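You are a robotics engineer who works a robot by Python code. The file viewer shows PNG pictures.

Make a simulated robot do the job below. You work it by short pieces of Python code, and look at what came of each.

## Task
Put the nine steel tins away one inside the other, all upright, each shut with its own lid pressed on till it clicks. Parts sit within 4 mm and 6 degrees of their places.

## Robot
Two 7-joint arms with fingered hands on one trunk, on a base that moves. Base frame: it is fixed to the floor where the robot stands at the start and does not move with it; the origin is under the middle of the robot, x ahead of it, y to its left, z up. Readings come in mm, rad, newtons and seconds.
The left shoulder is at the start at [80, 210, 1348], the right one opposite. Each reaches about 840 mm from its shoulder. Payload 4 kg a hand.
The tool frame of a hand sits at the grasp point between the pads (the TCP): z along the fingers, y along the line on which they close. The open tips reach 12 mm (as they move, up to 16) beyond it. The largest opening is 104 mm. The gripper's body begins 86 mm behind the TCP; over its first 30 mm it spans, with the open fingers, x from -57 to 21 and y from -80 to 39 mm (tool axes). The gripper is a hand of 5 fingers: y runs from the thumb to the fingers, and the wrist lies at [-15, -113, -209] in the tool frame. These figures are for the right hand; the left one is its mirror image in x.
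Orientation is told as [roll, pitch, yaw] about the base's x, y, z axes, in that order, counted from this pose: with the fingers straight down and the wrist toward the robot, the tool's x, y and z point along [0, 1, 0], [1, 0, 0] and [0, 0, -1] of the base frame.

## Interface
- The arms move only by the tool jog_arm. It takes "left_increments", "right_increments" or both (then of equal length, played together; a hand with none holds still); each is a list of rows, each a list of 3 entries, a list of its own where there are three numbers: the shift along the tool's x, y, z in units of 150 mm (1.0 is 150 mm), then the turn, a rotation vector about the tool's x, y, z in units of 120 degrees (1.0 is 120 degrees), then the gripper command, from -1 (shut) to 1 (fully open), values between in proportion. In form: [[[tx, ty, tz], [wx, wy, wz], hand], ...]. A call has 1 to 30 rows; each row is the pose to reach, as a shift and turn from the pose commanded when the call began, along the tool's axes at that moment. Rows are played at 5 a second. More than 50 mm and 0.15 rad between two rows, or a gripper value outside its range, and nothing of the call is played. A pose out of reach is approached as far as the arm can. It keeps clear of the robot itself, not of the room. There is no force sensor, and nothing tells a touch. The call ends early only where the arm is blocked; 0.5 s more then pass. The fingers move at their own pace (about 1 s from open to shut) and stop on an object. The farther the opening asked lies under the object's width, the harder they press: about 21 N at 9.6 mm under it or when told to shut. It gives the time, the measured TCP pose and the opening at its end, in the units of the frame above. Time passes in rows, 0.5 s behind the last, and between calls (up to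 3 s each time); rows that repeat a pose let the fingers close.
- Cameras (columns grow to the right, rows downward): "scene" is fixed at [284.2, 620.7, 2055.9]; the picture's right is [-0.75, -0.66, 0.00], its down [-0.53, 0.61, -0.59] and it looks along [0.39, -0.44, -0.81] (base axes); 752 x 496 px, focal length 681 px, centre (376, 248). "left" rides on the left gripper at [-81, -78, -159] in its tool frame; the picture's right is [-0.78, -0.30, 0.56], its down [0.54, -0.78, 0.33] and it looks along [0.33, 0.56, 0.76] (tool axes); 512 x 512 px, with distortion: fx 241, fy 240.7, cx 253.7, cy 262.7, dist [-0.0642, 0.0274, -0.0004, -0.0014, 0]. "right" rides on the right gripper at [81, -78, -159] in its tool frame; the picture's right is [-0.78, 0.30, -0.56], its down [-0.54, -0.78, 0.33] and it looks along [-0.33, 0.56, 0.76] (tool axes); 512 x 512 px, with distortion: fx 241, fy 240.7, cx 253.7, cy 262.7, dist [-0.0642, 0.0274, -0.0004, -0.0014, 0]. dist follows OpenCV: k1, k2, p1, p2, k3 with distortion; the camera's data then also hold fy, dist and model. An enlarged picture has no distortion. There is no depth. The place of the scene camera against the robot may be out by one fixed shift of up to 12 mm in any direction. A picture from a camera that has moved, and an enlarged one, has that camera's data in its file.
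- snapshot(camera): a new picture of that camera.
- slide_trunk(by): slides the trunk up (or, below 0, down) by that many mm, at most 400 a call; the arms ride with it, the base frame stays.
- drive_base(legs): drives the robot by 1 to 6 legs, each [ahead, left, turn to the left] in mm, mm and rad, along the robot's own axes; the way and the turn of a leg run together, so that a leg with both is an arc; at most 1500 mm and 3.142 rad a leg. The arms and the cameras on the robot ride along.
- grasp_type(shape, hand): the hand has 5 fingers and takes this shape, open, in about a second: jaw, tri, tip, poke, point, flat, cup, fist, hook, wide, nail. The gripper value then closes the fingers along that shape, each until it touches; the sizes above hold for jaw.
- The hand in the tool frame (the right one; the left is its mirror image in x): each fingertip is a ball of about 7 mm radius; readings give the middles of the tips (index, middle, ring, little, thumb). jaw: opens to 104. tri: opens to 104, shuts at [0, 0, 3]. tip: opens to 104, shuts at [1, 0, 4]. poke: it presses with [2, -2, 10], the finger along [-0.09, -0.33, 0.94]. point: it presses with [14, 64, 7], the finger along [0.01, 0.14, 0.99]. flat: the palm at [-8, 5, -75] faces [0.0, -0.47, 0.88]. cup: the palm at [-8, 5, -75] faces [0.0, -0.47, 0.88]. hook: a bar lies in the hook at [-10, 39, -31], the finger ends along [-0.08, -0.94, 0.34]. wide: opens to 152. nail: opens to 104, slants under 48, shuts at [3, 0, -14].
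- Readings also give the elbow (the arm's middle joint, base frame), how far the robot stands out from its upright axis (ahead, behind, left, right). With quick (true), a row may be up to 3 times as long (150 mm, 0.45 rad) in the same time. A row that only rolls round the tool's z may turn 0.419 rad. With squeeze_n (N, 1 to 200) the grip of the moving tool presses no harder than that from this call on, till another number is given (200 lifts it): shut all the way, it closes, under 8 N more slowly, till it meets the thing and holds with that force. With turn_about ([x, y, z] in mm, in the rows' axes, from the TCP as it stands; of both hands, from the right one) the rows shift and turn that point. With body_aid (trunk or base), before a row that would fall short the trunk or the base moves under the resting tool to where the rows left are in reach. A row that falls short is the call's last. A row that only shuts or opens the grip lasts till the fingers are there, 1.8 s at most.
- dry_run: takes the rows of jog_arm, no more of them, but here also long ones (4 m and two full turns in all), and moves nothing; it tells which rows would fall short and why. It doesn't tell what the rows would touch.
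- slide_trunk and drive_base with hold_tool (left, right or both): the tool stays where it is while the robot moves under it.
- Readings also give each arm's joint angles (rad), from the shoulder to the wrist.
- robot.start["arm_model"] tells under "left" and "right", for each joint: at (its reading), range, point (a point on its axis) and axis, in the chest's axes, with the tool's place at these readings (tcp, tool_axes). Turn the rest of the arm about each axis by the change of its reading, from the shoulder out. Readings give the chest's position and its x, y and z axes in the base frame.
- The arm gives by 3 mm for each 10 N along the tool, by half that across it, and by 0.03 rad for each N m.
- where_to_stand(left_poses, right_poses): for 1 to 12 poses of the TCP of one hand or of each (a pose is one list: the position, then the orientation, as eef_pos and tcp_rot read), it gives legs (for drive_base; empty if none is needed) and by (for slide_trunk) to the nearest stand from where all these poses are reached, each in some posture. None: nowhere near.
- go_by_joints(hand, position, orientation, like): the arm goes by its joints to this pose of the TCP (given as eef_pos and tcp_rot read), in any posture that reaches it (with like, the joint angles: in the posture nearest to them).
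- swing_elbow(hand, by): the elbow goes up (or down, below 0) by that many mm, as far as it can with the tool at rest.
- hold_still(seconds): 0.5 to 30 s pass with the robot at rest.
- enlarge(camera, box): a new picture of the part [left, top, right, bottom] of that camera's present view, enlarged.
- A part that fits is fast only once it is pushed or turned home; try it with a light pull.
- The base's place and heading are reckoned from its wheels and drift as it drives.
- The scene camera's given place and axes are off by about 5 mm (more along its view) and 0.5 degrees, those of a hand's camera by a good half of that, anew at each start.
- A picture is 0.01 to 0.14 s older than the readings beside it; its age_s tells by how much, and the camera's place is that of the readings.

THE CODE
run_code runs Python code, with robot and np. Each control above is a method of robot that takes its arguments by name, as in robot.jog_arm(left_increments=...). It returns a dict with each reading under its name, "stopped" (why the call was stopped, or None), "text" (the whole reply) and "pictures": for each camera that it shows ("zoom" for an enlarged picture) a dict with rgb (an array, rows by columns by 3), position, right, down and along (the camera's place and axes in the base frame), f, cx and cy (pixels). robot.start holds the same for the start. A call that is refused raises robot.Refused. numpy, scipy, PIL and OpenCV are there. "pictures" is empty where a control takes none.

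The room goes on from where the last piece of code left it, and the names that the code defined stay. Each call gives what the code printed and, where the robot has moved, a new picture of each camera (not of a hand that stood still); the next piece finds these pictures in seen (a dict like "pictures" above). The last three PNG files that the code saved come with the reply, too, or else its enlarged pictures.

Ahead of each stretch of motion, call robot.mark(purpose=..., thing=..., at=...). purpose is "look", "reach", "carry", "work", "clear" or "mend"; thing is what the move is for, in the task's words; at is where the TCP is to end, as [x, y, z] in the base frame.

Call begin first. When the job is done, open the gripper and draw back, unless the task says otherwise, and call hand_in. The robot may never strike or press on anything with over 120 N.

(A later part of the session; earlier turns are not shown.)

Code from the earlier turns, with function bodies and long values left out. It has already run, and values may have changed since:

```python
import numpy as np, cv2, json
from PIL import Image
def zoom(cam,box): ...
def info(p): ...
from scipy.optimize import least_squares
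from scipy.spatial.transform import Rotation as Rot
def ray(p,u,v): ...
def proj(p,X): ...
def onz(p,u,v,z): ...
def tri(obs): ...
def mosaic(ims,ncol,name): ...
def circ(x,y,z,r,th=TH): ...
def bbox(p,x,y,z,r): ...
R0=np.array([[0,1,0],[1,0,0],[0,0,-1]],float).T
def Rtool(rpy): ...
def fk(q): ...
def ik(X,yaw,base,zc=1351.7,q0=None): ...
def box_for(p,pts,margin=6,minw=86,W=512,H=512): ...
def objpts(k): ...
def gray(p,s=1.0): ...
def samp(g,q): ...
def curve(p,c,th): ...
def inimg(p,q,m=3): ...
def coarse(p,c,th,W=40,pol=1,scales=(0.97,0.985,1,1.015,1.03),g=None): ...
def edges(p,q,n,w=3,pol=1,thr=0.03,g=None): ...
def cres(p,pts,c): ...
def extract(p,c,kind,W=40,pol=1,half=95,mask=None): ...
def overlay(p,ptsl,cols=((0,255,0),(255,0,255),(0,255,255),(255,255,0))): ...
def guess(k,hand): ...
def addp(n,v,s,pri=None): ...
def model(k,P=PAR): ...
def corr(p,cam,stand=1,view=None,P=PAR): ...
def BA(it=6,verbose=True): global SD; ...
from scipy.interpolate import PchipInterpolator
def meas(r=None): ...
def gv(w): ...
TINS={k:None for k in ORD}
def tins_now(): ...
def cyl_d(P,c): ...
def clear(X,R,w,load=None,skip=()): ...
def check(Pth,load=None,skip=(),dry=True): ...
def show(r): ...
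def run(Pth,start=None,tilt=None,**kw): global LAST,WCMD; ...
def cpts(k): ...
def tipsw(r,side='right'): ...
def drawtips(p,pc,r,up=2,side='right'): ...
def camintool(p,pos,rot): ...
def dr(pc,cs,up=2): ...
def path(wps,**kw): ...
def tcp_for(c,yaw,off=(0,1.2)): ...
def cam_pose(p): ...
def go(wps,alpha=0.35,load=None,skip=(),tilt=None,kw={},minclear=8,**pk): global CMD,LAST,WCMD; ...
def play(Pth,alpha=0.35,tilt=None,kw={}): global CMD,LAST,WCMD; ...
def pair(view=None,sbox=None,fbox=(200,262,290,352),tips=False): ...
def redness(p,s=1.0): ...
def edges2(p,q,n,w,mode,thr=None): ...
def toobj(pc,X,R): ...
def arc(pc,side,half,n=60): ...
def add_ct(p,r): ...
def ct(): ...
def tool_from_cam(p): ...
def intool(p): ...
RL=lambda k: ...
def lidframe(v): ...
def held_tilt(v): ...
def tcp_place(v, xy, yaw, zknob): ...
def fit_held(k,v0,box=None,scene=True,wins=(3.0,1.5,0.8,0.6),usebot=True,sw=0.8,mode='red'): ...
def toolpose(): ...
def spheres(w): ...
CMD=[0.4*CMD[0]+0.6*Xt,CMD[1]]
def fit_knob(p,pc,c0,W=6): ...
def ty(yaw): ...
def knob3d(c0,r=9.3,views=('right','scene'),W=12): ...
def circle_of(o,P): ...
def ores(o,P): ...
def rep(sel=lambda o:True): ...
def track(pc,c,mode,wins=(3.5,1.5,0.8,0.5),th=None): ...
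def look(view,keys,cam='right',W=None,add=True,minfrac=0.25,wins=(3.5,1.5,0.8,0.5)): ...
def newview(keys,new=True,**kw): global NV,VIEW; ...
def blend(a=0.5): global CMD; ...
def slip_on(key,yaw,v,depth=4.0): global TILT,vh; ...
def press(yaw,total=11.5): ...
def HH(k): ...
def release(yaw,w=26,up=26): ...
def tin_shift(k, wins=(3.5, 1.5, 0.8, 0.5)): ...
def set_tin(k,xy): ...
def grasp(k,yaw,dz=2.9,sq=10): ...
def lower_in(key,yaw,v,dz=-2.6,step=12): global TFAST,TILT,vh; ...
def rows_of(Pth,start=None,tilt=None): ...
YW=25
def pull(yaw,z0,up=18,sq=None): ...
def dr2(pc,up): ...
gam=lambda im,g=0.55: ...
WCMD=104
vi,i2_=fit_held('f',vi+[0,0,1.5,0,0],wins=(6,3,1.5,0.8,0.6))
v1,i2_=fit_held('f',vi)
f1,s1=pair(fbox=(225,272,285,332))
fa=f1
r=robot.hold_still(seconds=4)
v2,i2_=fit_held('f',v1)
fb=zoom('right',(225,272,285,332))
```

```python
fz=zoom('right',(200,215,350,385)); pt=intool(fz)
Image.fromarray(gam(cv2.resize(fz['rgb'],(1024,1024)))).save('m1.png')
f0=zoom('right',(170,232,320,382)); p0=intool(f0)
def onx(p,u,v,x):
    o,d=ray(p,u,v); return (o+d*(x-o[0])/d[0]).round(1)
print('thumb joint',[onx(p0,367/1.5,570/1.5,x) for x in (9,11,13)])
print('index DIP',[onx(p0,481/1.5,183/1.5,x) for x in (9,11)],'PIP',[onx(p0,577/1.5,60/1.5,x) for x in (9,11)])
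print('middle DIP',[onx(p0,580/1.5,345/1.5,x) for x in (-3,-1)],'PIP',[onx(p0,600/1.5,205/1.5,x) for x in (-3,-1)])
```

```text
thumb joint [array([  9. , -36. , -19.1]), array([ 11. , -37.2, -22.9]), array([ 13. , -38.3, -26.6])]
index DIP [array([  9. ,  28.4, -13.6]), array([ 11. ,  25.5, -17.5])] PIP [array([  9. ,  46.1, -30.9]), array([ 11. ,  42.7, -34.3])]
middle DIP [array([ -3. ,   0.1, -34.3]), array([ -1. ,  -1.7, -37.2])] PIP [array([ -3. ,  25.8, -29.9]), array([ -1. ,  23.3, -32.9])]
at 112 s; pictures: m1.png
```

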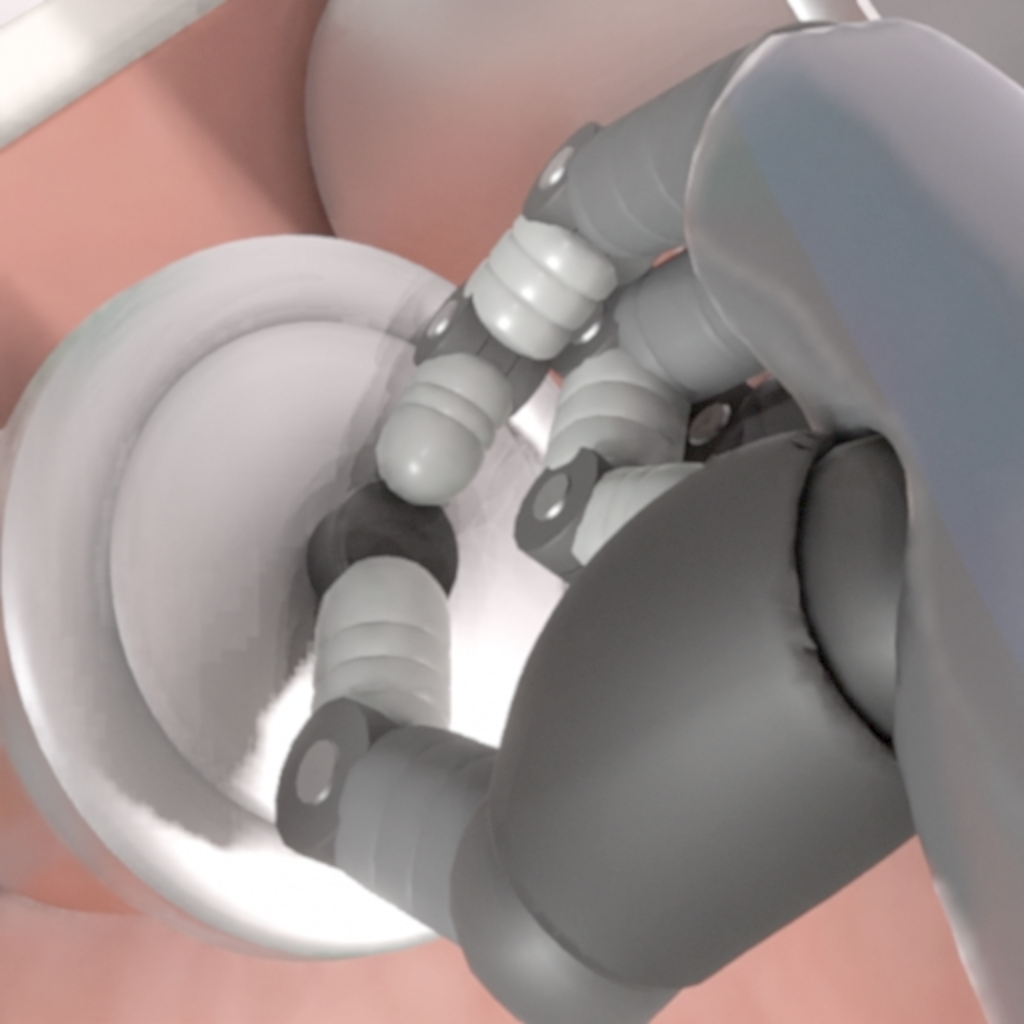

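```python
del TINS['F']
def path(wps,step=42,astep=0.12,ease=(True,True),start=None,nmin=1,ramp=(0.35,0.7)):
    X,R=start or meas(); y0=np.degrees(Rot.from_matrix(R@R0.T).as_euler('xyz')[2])
    W=np.array([[*X,y0,WCMD]]+[list(w) for w in wps],float)
    seg=np.maximum(np.maximum(np.linalg.norm(np.diff(W[:,:3],axis=0),axis=1),np.abs(np.radians(np.diff(W[:,3])))/astep*step),1e-3)
    s=np.r_[0,np.cumsum(seg)]; f=PchipInterpolator(s,W) if len(W)>2 else (lambda t:W[0]+np.outer(t/s[-1],W[1]-W[0]))
    D=f(np.linspace(0,s[-1],600)); dl=np.maximum(np.linalg.norm(np.diff(D[:,:3],axis=0),axis=1),np.abs(np.radians(np.diff(D[:,3])))/astep*step)+1e-9
    L=np.r_[0,np.cumsum(dl)]; n=nmin
    while True:
        v=np.ones(n)
        for j,a in enumerate(ramp):
            if ease[0] and j<n: v[j]=min(v[j],a)
            if ease[1] and j<n: v[n-1-j]=min(v[n-1-j],a)
        if v.sum()*step>=L[-1]: break
        n+=1
    t=np.cumsum(v)/v.sum()*L[-1]
    Pth=np.array([np.interp(t,L,D[:,j]) for j in range(5)]).T; w=WCMD; wf=Pth[-1,4]
    for i in range(len(Pth)):
        if abs(wf-w)>1e-6 and abs(Pth[i,4]-wf)<3.5: w=wf if abs(Pth[i,4]-w)>=3.5 or i==len(Pth)-1 else w
        elif abs(Pth[i,4]-w)>=3.5: w=Pth[i,4]
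        Pth[i,4]=w
    return Pth
SOFT=(0.15,0.35,0.6,0.82)
vh=v2.copy(); TILT=held_tilt(vh); cE=model('E'); print(cE,HH('F'))
t=tcp_place(vh,cE,YW,cE[2]+HH('F')+16); print(t)
robot.mark(purpose='carry',thing='fourth tin, shut',at=[float(t[0]),float(t[1]),922])
r=go([[802,235,975,YW,0],[850,165,1032,YW,0],[925,132,t[2]+6,YW,0],[*t,YW,0]],load=(49,90),step=28,ramp=SOFT); print(r['right_fingertips'])
```

```text
[990.01383854 125.31499536 932.76946238  51.66406636] 97.9054189142521
[ 992.35140318  125.39951342 1038.10744123]
16 rows; least clearance (15, 'E', 'load') at [ 992.  125. 1038.   25.    0.]
t 115.7 stop None pos [993.1, 125.6, 1038.4] rot [0.043, 0.042, 0.438] w 6.8 
 tips [[4.4, 9.8, -13.0], [-9.5, -4.9, -51.8], [3.1, -13.1, -13.8]] q [0.487, 0.665, -0.279, 1.393, 0.162, -1.422, 0.115] elbow [680.4, -78.8, 1102.1] chest [321.6, -7.3, 1350.8] base [319.1, -5.4, 0.722]
 err [0.7 0.2 0.3] [-0.0019  0.0001  0.0008]
[[4.4, 9.8, -13.0], [-9.5, -4.9, -51.8], [-24.7, -6.1, -59.5], [-36.1, -6.5, -65.5], [3.1, -13.1, -13.8]]
at 116 s; pictures: scene, right
```

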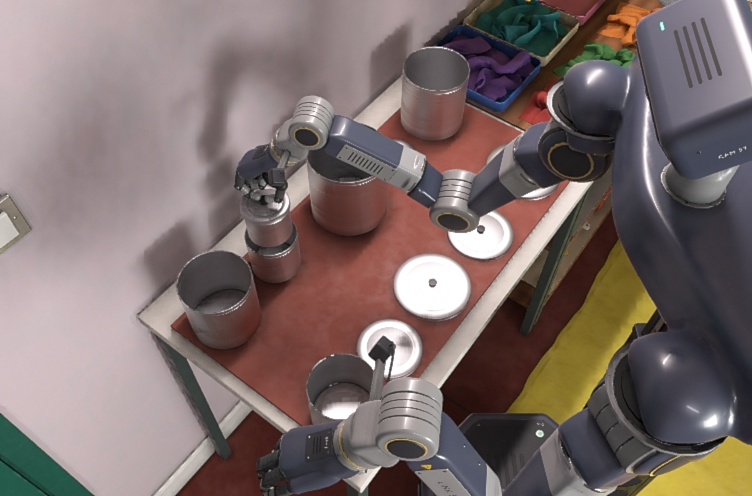

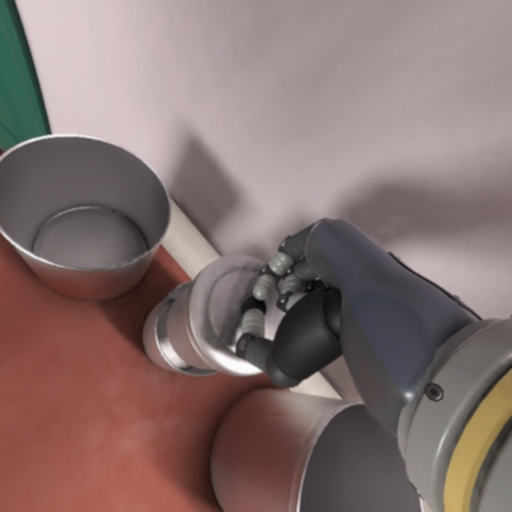

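```python
ims=newview(['E','C','d','A'])
vi,i2_=fit_held('f',vh); print(model('E'))
mosaic(ims+i2_,3,'m2.png')
```

```text
r37 E 48 shift [-0.9 -0.2] OK
  r37 C 100 shift [ 0.8 -0.1] OK
  r37 d 0 shift [0. 0.] dropped
  r37 A 48 shift [ 0.9 -1.6] OK
r37E:0.23mm r37C:0.31mm r37A:0.56mm
r37 [-0.4743 -0.7531 -1.0765  0.0028 -0.0035  0.003 ] tool [ 993.2  125.3 1038.1] read [993.1, 125.6, 1038.4] cmd [ 992.6  125.5 1038.2] knob z 851.15
  inliers 47 of 48 rms 0.1
  inliers 27 of 28 rms 0.08
knob top in tool [ 1.6  -2.39 -8.14] tilt deg [-0.53 -2.06] scene shift [0.2 0.1 0.1] | world skirt centre [ 990.16  125.38 1024.95] axis deg [1.7 0.3]
[989.54919684 125.49335328 933.02820763  51.64089107]
at 116 s; pictures: m2.png
```

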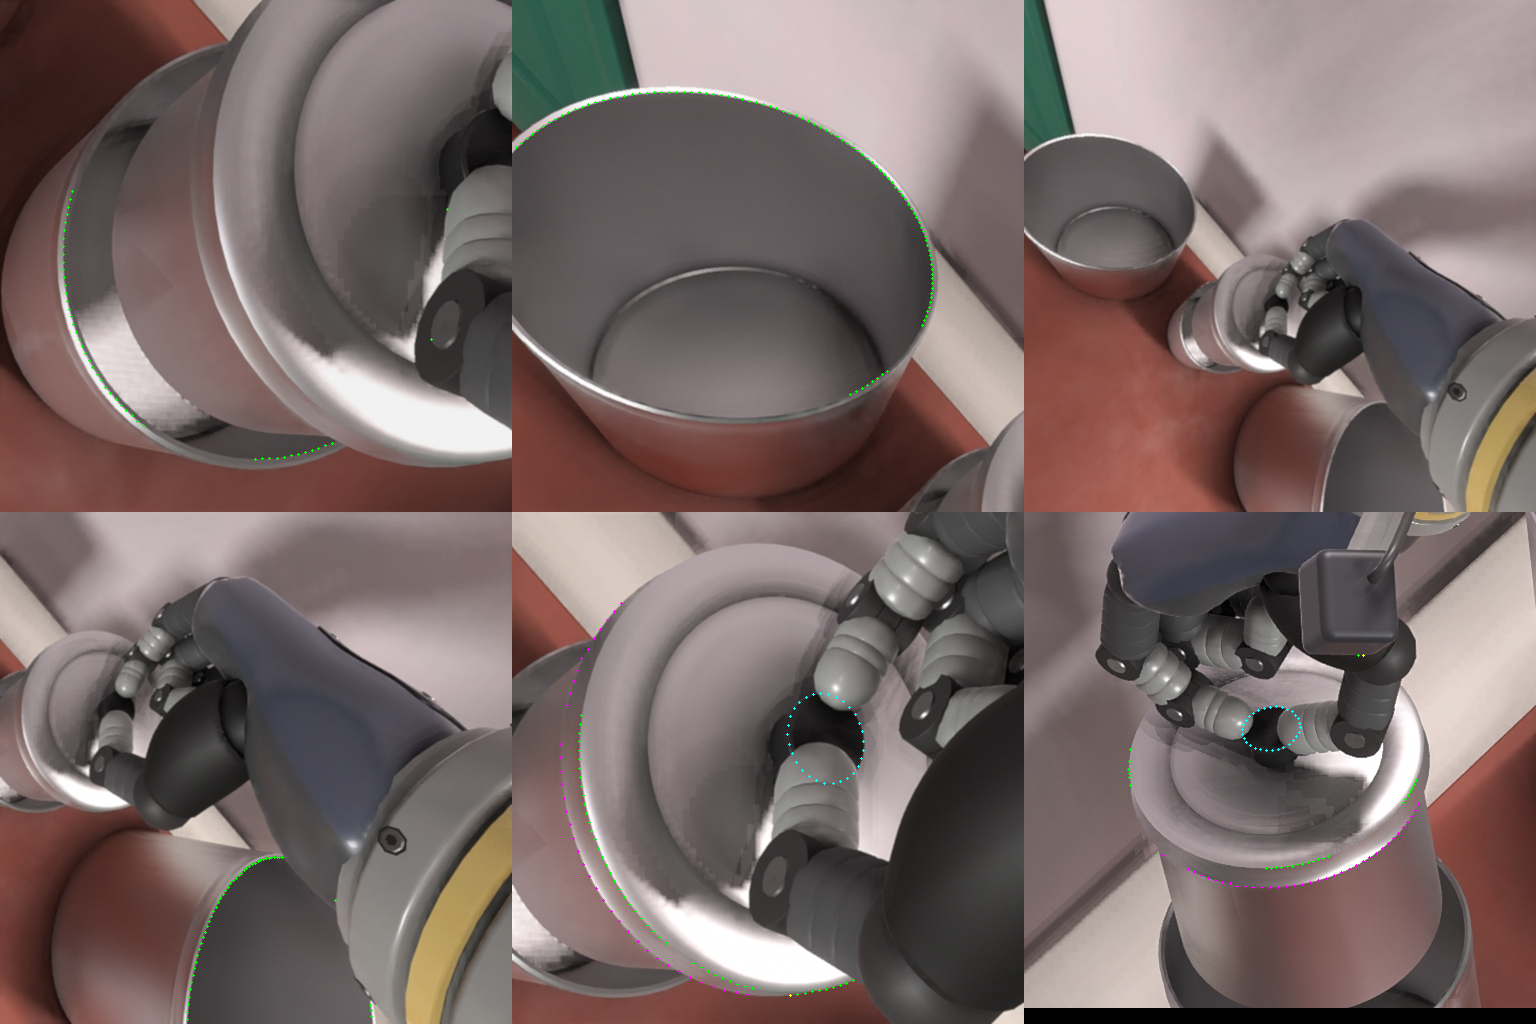

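```python
def fit_full(k,v0,body=True,scene=True,wins=(2.5,1.5,0.8,0.6),sw=0.8,top=True):
    Rr=RL(k); H_=HH(k); rb=Rr-3.3; v0=np.array(v0,float); pic=intool(seen['right']); X0,R0_=lidframe(v0)
    PP=np.r_[circ(0,0,-12,Rr),circ(0,0,-22,Rr),circ(0,0,-H_ if body else -22,rb)]@R0_.T+X0
    pt=intool(zoom('right',box_for(pic,PP,6))); v=np.r_[v0[:5],0,0,0]; views=[(pt,False)]
    Xt,Rt=toolpose()
    if scene:
        p2=zoom('scene',box_for(corr(seen['scene'],'scene'),PP@Rt.T+Xt,4,84,752,496)); views.append((toobj(corr(p2,'scene'),Xt,Rt),True))
    F_=[((0,0,-12.4,Rr),'near',80,'red',1),((0,0,-12.4,Rr),'far',85,'any',1),((0,0,-21.5,Rr+.6),'near',60,'any',0.5)]
    if body: F_.append(((0,0,-H_+1.4,rb),'near',60,'any',0.8))
    def cams(v):
        X,R=lidframe(v); return [toobj(q,X+(v[5:8] if sc_ else 0),R) for q,sc_ in views]
    for wm in wins:
        E=[]
        for pc in cams(v):
            s=pc['f']/np.linalg.norm(pc['position']); w=max(2.5,wm*s)
            E.append([edges2(pc,*curve(pc,c,arc(pc,side,half,int(half*0.9))),w,mode) for c,side,half,mode,wt in F_])
        def f(v):
            out=[(v[:3]-v0[:3])*0.02,(v[3:5]-v0[3:5])*0.5]
            for pc,Es in zip(cams(v),E):
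                s=pc['f']/np.linalg.norm(pc['position'])
                for pts,ft in zip(Es,F_):
                    if len(pts)>3: out.append(ft[4]*cres(pc,pts,ft[0])/s)
            e=np.concatenate(out); c=0.12*wm/0.6
            return np.r_[np.sign(e)*c*np.sqrt(np.log1p((e/c)**2)),v[5:8]*sw*0.3]
        v=least_squares(f,v,x_scale=[1,1,1,.02,.02,1,1,1]).x
    X,R=lidframe(v); ims=[]
    for pc,Es in zip(cams(v),E):
        s=pc['f']/np.linalg.norm(pc['position']); good=[pts[np.abs(cres(pc,pts,ft[0])/s)<0.35] if len(pts)>3 else pts for pts,ft in zip(Es,F_)]
        print('  inliers',[f'{len(a)}/{len(b)}' for a,b in zip(good,Es)])
        im=overlay(pc,good); ims.append(im[:,120:632] if im.shape[1]>600 else im)
    ax=Rt@R@[0,0,1]
    print('knob top in tool',v[:3].round(2),'tilt deg',np.degrees(v[3:5]).round(2),'scene shift',v[5:].round(1),'| world skirt',(Xt+Rt@(X+R@[0,0,-21.5])).round(1),'foot',(Xt+Rt@(X+R@[0,0,-H_])).round(1) if body else '','axis deg',np.degrees(ax[:2]).round(1))
    return v[:5],ims
vi,i2_=fit_full('f',vi); mosaic(i2_,2,'m2.png'); print(model('E'))
```

```text
inliers ['38/39', '28/31', '47/47', '51/51']
  inliers ['19/19', '33/44', '48/48', '54/54']
knob top in tool [ 1.5  -2.52 -8.39] tilt deg [-1.28 -2.38] scene shift [0.1 0.2 0.3] | world skirt [ 990.4  125.2 1025.2] foot [989.3 124.9 948.8] axis deg [0.8 0.3]
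[989.54919684 125.49335328 933.02820763  51.64089107]
at 116 s; pictures: m2.png
```

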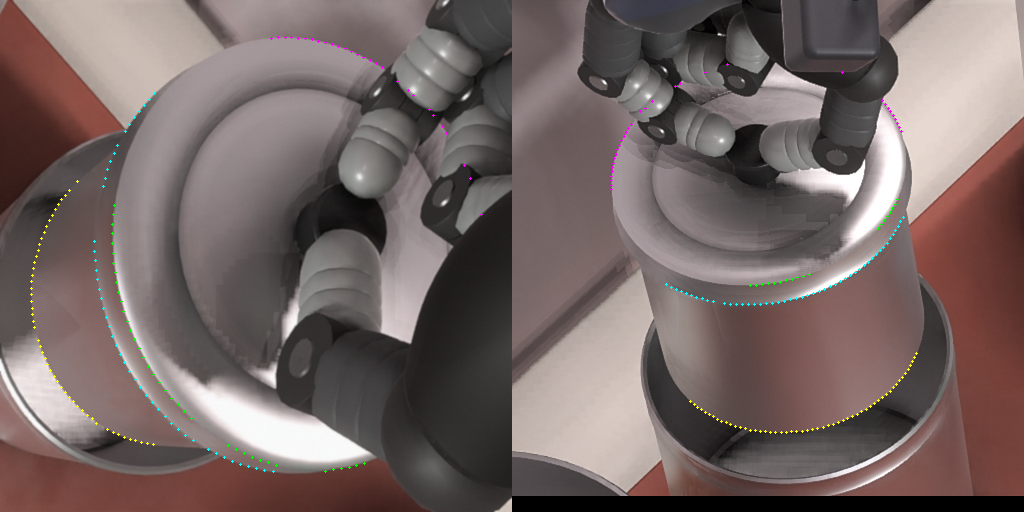

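```python
r=lower_in('E',YW,vi,dz=-3.5,step=13); print(r['right_fingertips'])
```

```text
target [992.1 125.4 921. ] from [ 992.9  125.4 1038.2]
t 118.6 stop None pos [991.7, 126.3, 923.2] rot [0.043, 0.018, 0.435] w 6.9 
 tips [[4.4, 9.8, -13.0], [-9.5, -4.9, -51.8], [3.1, -13.1, -13.8]] q [0.482, 0.506, -0.281, 1.206, 0.127, -1.063, 0.084] elbow [641.4, -87.0, 1079.6] chest [321.0, -7.2, 1350.2] base [319.0, -5.4, 0.722]
 err [-0.4  0.9  2.2] [ 0.0031 -0.0033 -0.0018]
[[4.4, 9.8, -13.0], [-9.5, -4.9, -51.8], [-24.7, -6.1, -59.5], [-36.1, -6.5, -65.5], [3.1, -13.1, -13.8]]
at 119 s; pictures: scene, right
```

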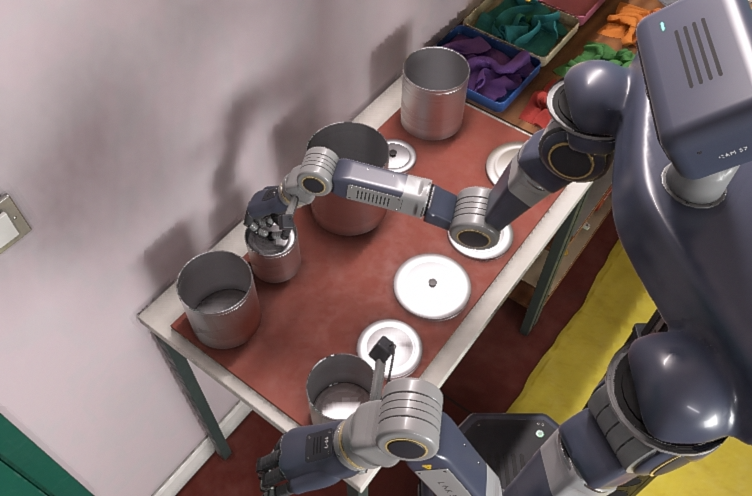

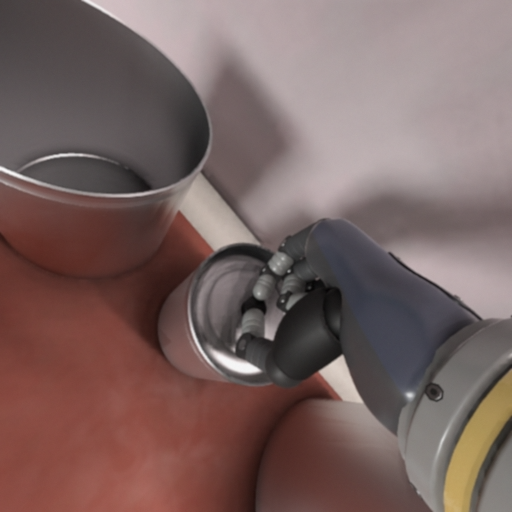

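```python
ims=newview(['C','A'])
Xt,Rt=toolpose(); print('knob',Xt+Rt@vh[:3],model('E'))
f1,s1=pair(fbox=(170,232,330,392))
```

```text
r38 C 105 shift [-1.4  0.1] OK
  r38 A 0 shift [ 3.9 -3.5] dropped
r38C:0.24mm
r38 [ 0.9333  0.0522  0.2407 -0.0004 -0.0003 -0.0009] tool [992.6 126.6 923.1] read [991.7, 126.3, 923.2] cmd [992.1 125.4 921. ] knob z 851.15
knob [989.96829735 126.65845857 931.55249033] [989.51719416 125.44789513 933.02197329  51.63761773]
at 119 s; pictures: m1.png
```

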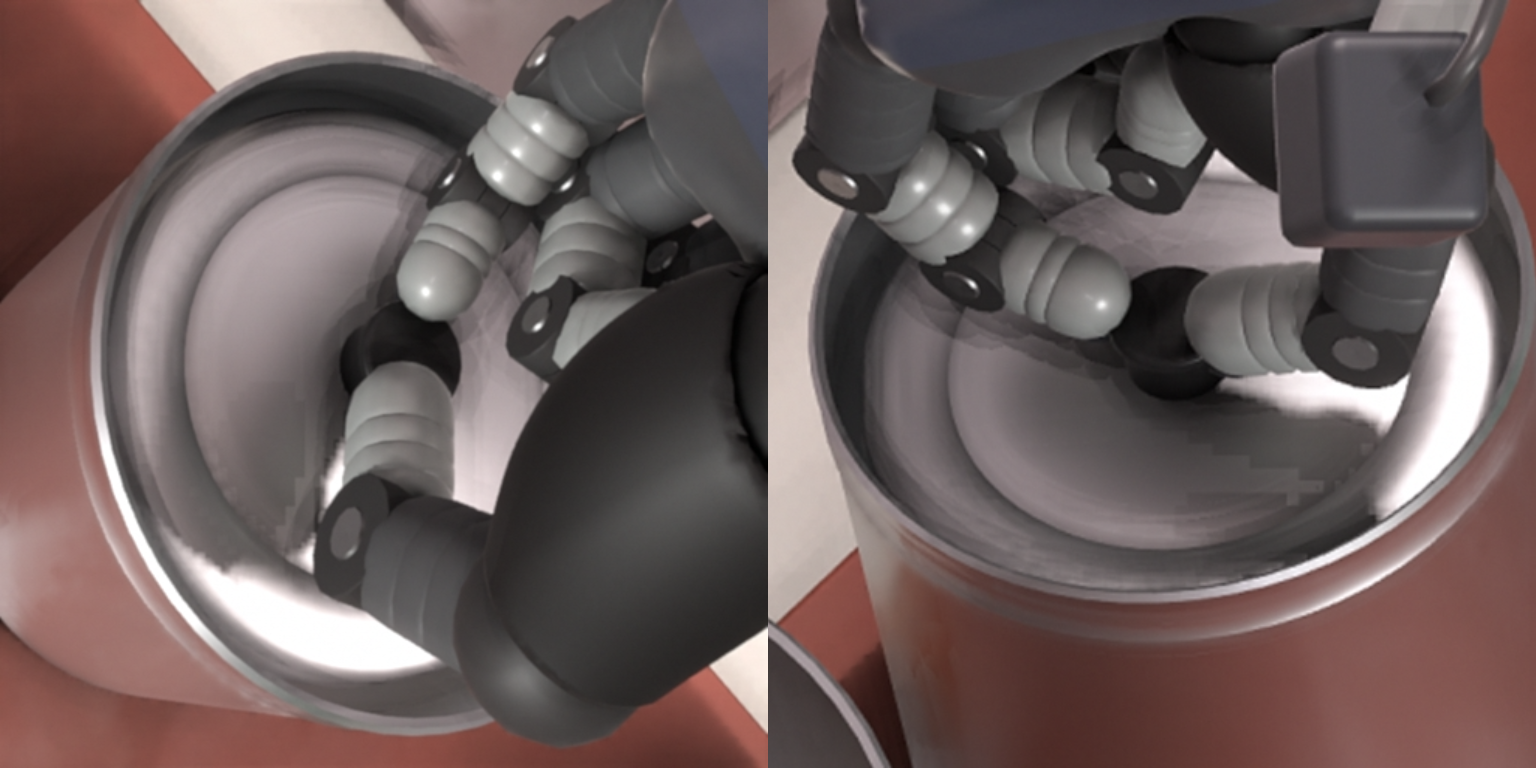

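```python
def spheres(w):
    h=w/2+7
    S=[(2,h,-13,9),(2,h+17,-16,9),(2,h+31,-33,10),(2,h*0.5+25,-55,12),(9,27,-72,14),(-9,27,-72,14),(-9,25,-31,11),(-9,0,-35,10),
       (2,-h,-14,10),(2,-h-24,-21,10),(0,-h/2-45,-48,14),(0,-58,-80,21),(-27,30,-42,12),(-45,25,-46,12),(-27,5,-40,12),(-42,0,-45,12),
       (-42,20,-95,18),(3,20,-95,18),(-40,-20,-115,22),(3,-20,-115,22),(-15,-68,-150,45),(-15,-113,-209,58),(86,-86,-170,30)]
    return np.array(S,float)
WO=28
r=release(YW,w=WO,up=24)
TILT=np.eye(3); YG=25; NOFF=(2.6,-1.0)
g=tcp_for(model('e'),YG,NOFF)
for yaw in (10,20,30,40): print(yaw,clear(np.array([g[0],g[1],838]),Rtool([0,0,np.radians(yaw)]),WO))
robot.mark(purpose='reach',thing='lid of the fifth tin',at=[float(g[0]),float(g[1]),838])
r=go([[905,85,958,YG,WO],[812,-20,950,YG,WO],[812,-175,930,YG,WO],[900,-262,900,YG,WO],[g[0]-15,g[1],870,YG,WO],[g[0],g[1],858,YG,WO]])
```

```text
t 120.0 stop None pos [991.9, 125.9, 948.0] rot [0.043, 0.02, 0.435] w 27.8 
 tips [[1.7, 21.0, -14.1], [-9.5, -4.0, -48.5], [1.5, -21.5, -15.4]] q [0.482, 0.525, -0.276, 1.264, 0.129, -1.14, 0.087] elbow [644.9, -89.0, 1078.1] chest [321.1, -7.1, 1350.1] base [319.1, -5.4, 0.722]
 err [-0.2  0.5  1.2] [ 0.0022 -0.0015 -0.0018]
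10 (17, 'A', 22)
20 (23, 'B', 18)
30 (13, 'B', 20)
40 (2, 'B', 20)
18 rows; least clearance (20, 'E', 0) at [979. 121. 950.  25.  28.]
t 124.1 stop None pos [1005.1, -278.9, 858.0] rot [0.003, 0.003, 0.44] w 27.8 
 tips [[1.7, 21.0, -14.1], [-9.5, -4.0, -48.5], [1.5, -21.5, -15.4]] q [1.1, 0.616, 0.326, 0.827, 0.426, -1.148, -1.239] elbow [662.3, -166.3, 1093.8] chest [321.6, -8.8, 1350.8] base [319.1, -5.4, 0.722]
 err [-0.1 -0.1  0. ] [0.0014 0.004  0.0037]
at 124 s; pictures: scene, right
```

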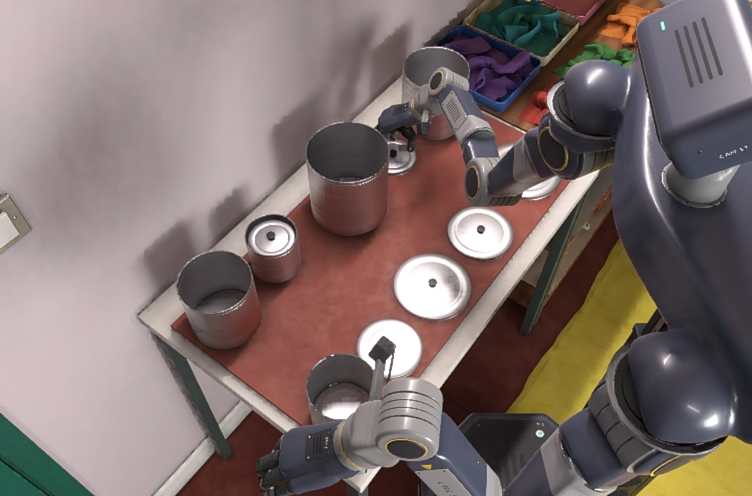

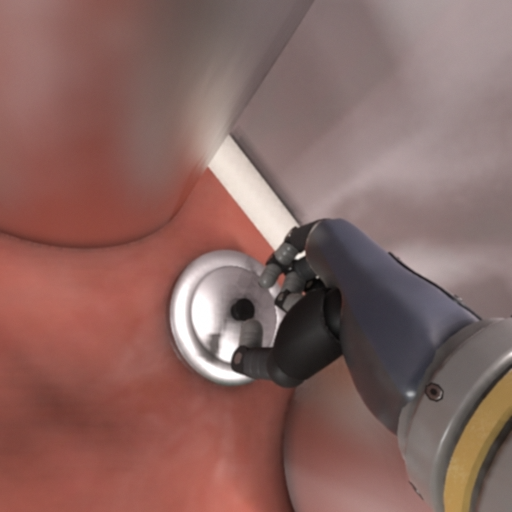

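```python
ims=newview(['e','B','c'])
xy,im=tin_shift('E'); set_tin('E',xy)
Xt,Rt=toolpose(); print('knob in tool',Rt.T@(model('e')[:3]-Xt))
mosaic([ims[0],im],2,'m2.png')
```

```text
r39 e 118 shift [-1.7  0.4] OK
  r39 B 0 shift [0. 0.] dropped
  r39 c 0 shift [0. 0.] dropped
r39e:0.10mm
r39 [ 1.3871 -0.3463 -0.4365 -0.0006 -0.0006  0.0001] tool [1005.5 -278.6  857.4] read [1005.1, -278.9, 858.0] cmd [1005.2 -278.8  858. ] knob z 851.07
E moved [-0.01  0.02] 121 121
knob in tool [ 2.48479122 -1.57581489  6.33320389]
at 124 s; pictures: m2.png
```

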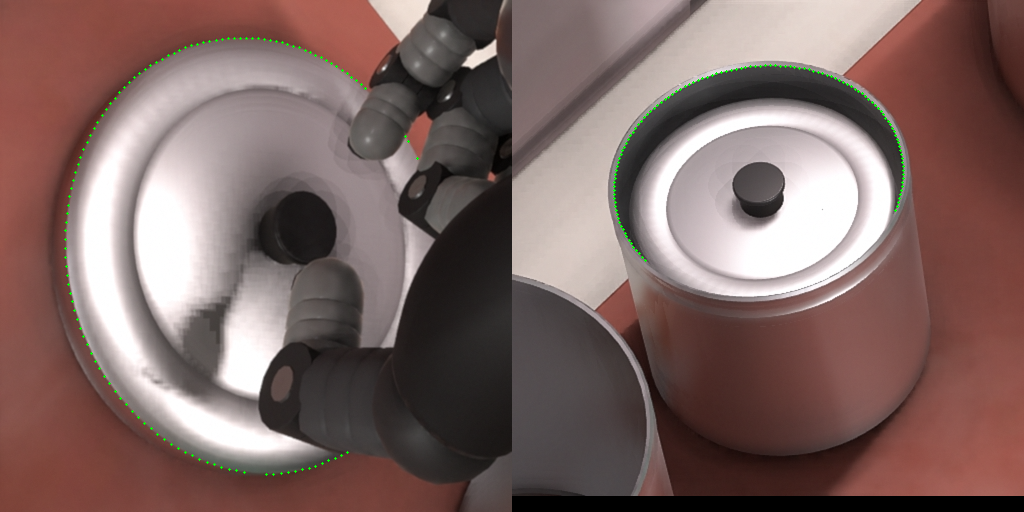

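```python
NOFF=(2.8,-1.0)
def grasp_n(c,yaw,dz=-13.5):
    blend(0.5); g=tcp_for(c,yaw,NOFF)
    Pth=path([[g[0],g[1],CMD[0][2]-7,yaw,WO],[g[0],g[1],c[2]+dz,yaw,WO]],start=tuple(CMD),step=6,ease=(False,True))
    Pth=np.r_[Pth,Pth[-1:],Pth[-1:]]; Pth[-1,4]=0
    return play(Pth,alpha=0,kw=dict(squeeze_n=200))
r=grasp_n(model('e'),YG); print(r['right_fingertips'])
cE=model('E2'); X=CMD[0].copy()
robot.mark(purpose='carry',thing='lid of the fifth tin',at=[float(cE[0]),float(cE[1]),940])
r=play([[X[0],X[1],X[2]+3,YG,0],[X[0],X[1],X[2]+10,YG,0],[X[0]-3,X[1],X[2]+22,YG,0],[X[0]-12,X[1],X[2]+34,YG,0],[X[0]-22,X[1],X[2]+40,YG,0]],alpha=0.3); print(r['right_fingertips'])
```

```text
t 126.4 stop None pos [1005.8, -279.4, 837.0] rot [0.002, 0.002, 0.439] w 13.8 
 tips [[4.2, 12.1, -15.7], [-7.9, -4.2, -49.8], [2.9, -15.1, -15.5]] q [1.11, 0.627, 0.332, 0.744, 0.44, -1.086, -1.283] elbow [665.1, -164.7, 1096.0] chest [321.5, -8.8, 1350.8] base [319.1, -5.4, 0.722]
 err [ 0.7 -0.2 -0.6] [0.001  0.0027 0.0027]
[[4.2, 12.1, -15.7], [-7.9, -4.2, -49.8], [-26.0, -6.3, -57.9], [-35.9, -7.8, -64.2], [2.9, -15.1, -15.5]]
t 127.9 stop None pos [984.7, -278.9, 876.8] rot [0.0, 0.0, 0.439] w 9.3 
 tips [[2.7, 11.1, -12.9], [-8.0, -3.7, -59.0], [2.5, -14.5, -15.5]] q [1.093, 0.541, 0.33, 1.005, 0.433, -1.248, -1.203] elbow [647.7, -155.9, 1082.3] chest [321.4, -8.7, 1350.8] base [319.0, -5.4, 0.722]
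 err [ 1.6  0.3 -0.8] [0.     0.     0.0027]
[[2.7, 11.1, -12.9], [-8.0, -3.7, -59.0], [-25.2, -5.2, -64.6], [-36.9, -5.4, -70.0], [2.5, -14.5, -15.5]]
at 128 s; pictures: scene, right
```

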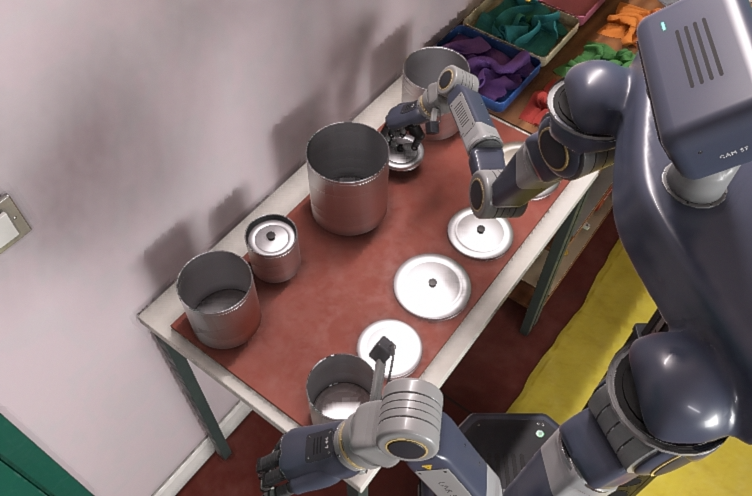

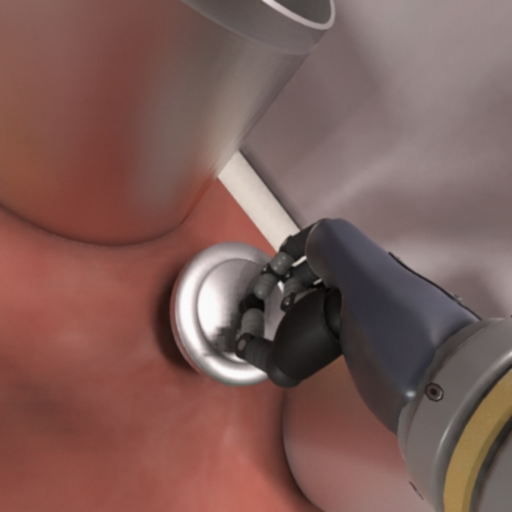

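```python
VIEW=None
vi,i2_=fit_full('e',np.array([2.5,-1.5,-11.5,0,0]),body=False,wins=(6,3,1.5,0.8,0.6))
f1=zoom('right',(225,272,285,332))
mosaic(i2_+[gam(f1['rgb'])],3,'m2.png')
```

```text
inliers ['58/59', '32/35', '46/48']
  inliers ['47/47', '31/44', '38/38']
knob top in tool [ 3.53 -1.85 -9.12] tilt deg [-1.4   0.73] scene shift [-0.2  0.1 -0.3] | world skirt [ 980.4 -275.3  865. ] foot  axis deg [-0.8 -1.4]
at 128 s; pictures: m2.png
```

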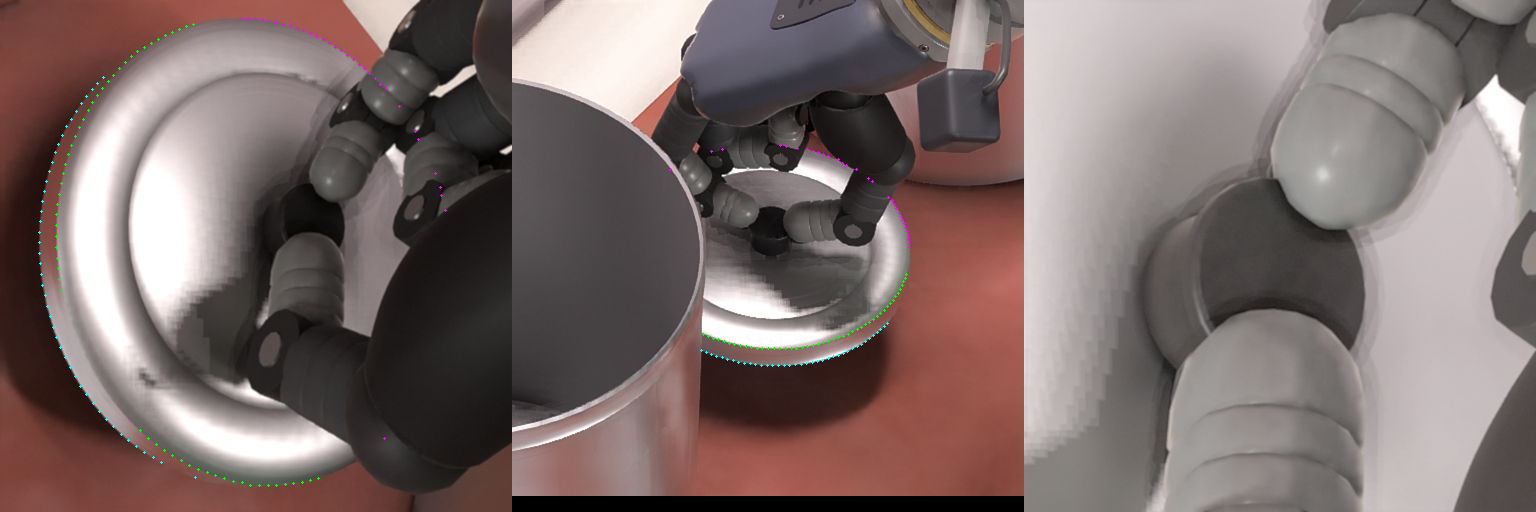

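```python
vh=vi.copy(); TILT=held_tilt(vh); YW=25
t=tcp_place(vh,cE,YW,cE[2]+21.5+11); print(t)
r=go([[900,-264,902,YW,0],[812,-180,935,YW,0],[812,-20,965,YW,0],[900,92,978,YW,0],[t[0]-25,t[1]-6,t[2]+8,YW,0],[*t,YW,0]],load=(58,13),minclear=7,step=40,ramp=(0.25,0.5,0.78))
```

```text
[992.56344111 122.60715479 956.3064956 ]
19 rows; least clearance (10, 'E', 'load') at [993. 123. 956.  25.   0.]
t 132.1 stop None pos [991.6, 122.0, 957.0] rot [-0.011, 0.028, 0.437] w 0.0 
 tips [[3.3, 5.7, -13.4], [-8.7, -3.8, -46.8], [2.0, -6.3, -15.4]] q [0.473, 0.541, -0.291, 1.285, 0.08, -1.185, 0.099] elbow [651.6, -81.8, 1081.6] chest [322.0, -7.4, 1349.9] base [319.1, -5.4, 0.722]
 err [-1.  -0.6  0.7] [0.     0.0039 0.0008]
at 132 s; pictures: scene, right
```

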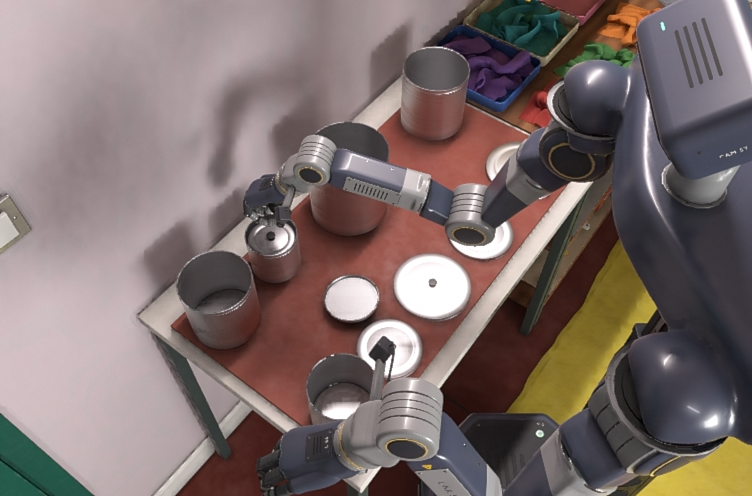

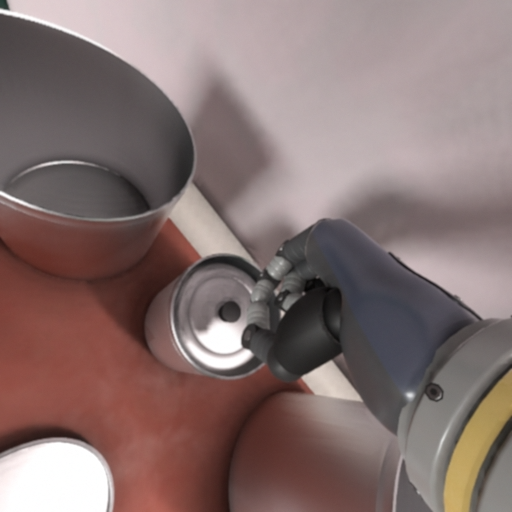

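```python
ims=newview(['C','A'])
vi,i2_=fit_full('e',vh,body=False); print(model('E2'))
f1,s1=pair(fbox=(150,222,330,402))
mosaic(i2_,2,'m2.png')
```

```text
r40 C 124 shift [-0.5  0.1] OK
  r40 A 0 shift [0. 0.] dropped
r40C:0.20mm
r40 [ 0.4961 -0.0505  0.1238 -0.0003  0.0004 -0.0005] tool [993.2 123.5 957.2] read [991.6, 122.0, 957.0] cmd [992.2 122.4 956.5] knob z 851.07
  inliers ['3/7', '10/15', '30/38']
  inliers ['0/0', '16/26', '29/41']
knob top in tool [ 2.75 -0.94 -3.98] tilt deg [-5.43 -1.67] scene shift [-0.2  0.7 -0.2] | world skirt [993.  125.5 939.7] foot  axis deg [-4.5  0.4]
[989.54872596 125.22760167 932.92078392  51.63096339]
at 132 s; pictures: m1.png, m2.png
```

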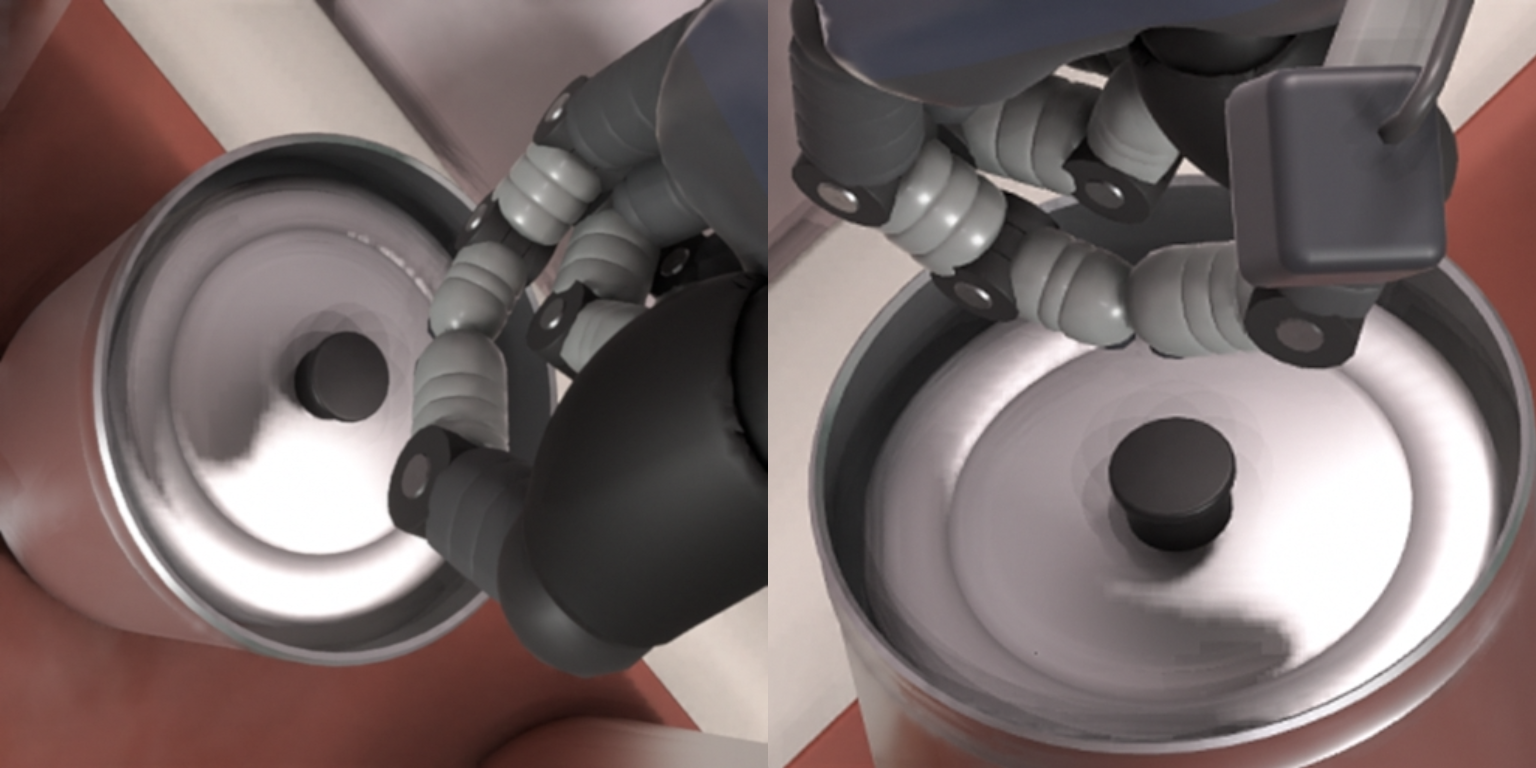

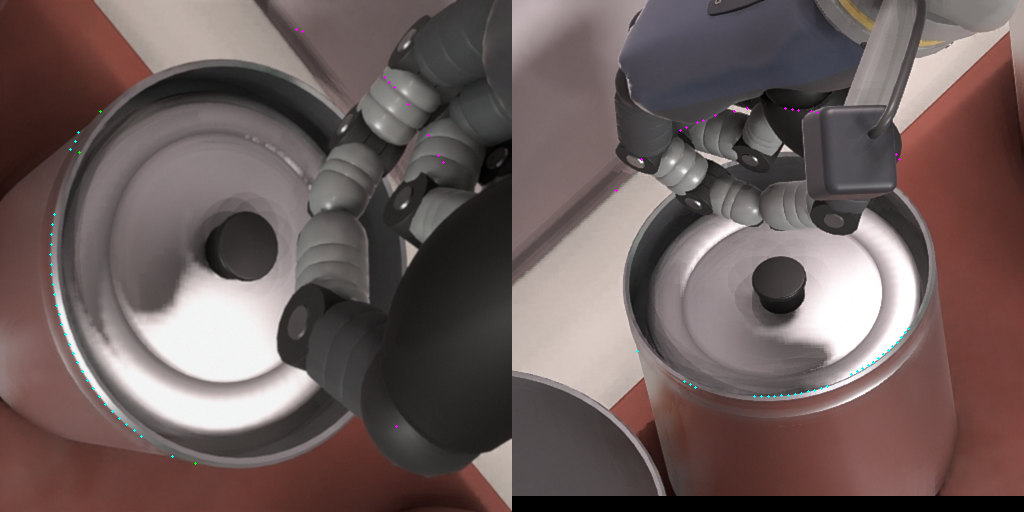

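```python
import inspect
r1=robot.enlarge(camera="scene", box=[292,248,412,348])
z=r1["pictures"]["zoom"]
print(z["rgb"].shape, z["f"], z["cx"], z["cy"])
from PIL import Image
Image.fromarray(z["rgb"]).save("z1.png")
s=robot.snapshot(camera="scene")["pictures"]["scene"]
Image.fromarray(s["rgb"]).resize((1504,992),Image.LANCZOS).save("s1.png")
rr=robot.snapshot(camera="right")["pictures"]["right"]
Image.fromarray(rr["rgb"]).resize((1024,1024),Image.LANCZOS).save("r1.png")
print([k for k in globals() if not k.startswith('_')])
```

```text
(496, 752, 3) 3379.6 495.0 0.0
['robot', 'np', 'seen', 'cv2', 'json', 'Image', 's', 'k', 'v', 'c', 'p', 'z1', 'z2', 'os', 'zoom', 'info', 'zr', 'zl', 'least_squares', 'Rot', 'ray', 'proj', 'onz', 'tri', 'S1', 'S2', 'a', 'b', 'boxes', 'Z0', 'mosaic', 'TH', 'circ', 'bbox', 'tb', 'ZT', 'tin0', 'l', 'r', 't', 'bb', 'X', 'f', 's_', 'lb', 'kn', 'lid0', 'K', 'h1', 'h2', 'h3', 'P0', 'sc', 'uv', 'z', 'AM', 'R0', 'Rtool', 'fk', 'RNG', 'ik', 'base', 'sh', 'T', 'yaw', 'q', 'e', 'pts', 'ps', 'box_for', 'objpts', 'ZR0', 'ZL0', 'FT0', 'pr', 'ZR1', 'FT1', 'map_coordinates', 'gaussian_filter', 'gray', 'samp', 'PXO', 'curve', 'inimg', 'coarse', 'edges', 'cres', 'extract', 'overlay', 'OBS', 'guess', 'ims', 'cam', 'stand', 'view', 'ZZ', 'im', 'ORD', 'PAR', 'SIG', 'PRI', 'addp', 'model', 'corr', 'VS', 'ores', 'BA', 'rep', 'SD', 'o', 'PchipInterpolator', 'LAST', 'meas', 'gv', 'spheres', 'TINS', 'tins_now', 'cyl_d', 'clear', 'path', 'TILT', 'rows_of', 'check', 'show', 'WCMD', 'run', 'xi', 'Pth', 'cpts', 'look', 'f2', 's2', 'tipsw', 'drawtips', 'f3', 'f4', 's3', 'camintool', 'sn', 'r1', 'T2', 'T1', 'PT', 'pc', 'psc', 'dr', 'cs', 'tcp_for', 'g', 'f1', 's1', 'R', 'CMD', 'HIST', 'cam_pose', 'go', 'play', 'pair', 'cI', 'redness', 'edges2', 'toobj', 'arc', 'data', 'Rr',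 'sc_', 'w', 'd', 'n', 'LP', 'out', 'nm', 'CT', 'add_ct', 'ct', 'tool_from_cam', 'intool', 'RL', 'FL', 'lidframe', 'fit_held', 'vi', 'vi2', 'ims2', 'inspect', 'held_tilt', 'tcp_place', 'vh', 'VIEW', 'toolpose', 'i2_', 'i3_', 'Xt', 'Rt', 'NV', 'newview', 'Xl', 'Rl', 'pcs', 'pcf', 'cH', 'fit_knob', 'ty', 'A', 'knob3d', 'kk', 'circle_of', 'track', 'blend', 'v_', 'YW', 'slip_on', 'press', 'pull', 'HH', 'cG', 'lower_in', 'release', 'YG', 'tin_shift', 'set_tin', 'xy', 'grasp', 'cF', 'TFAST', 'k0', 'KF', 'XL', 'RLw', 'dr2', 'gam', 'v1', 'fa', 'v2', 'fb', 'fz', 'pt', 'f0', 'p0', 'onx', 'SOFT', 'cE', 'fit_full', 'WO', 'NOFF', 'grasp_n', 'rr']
at 132 s; pictures: z1.png, s1.png, r1.png
```

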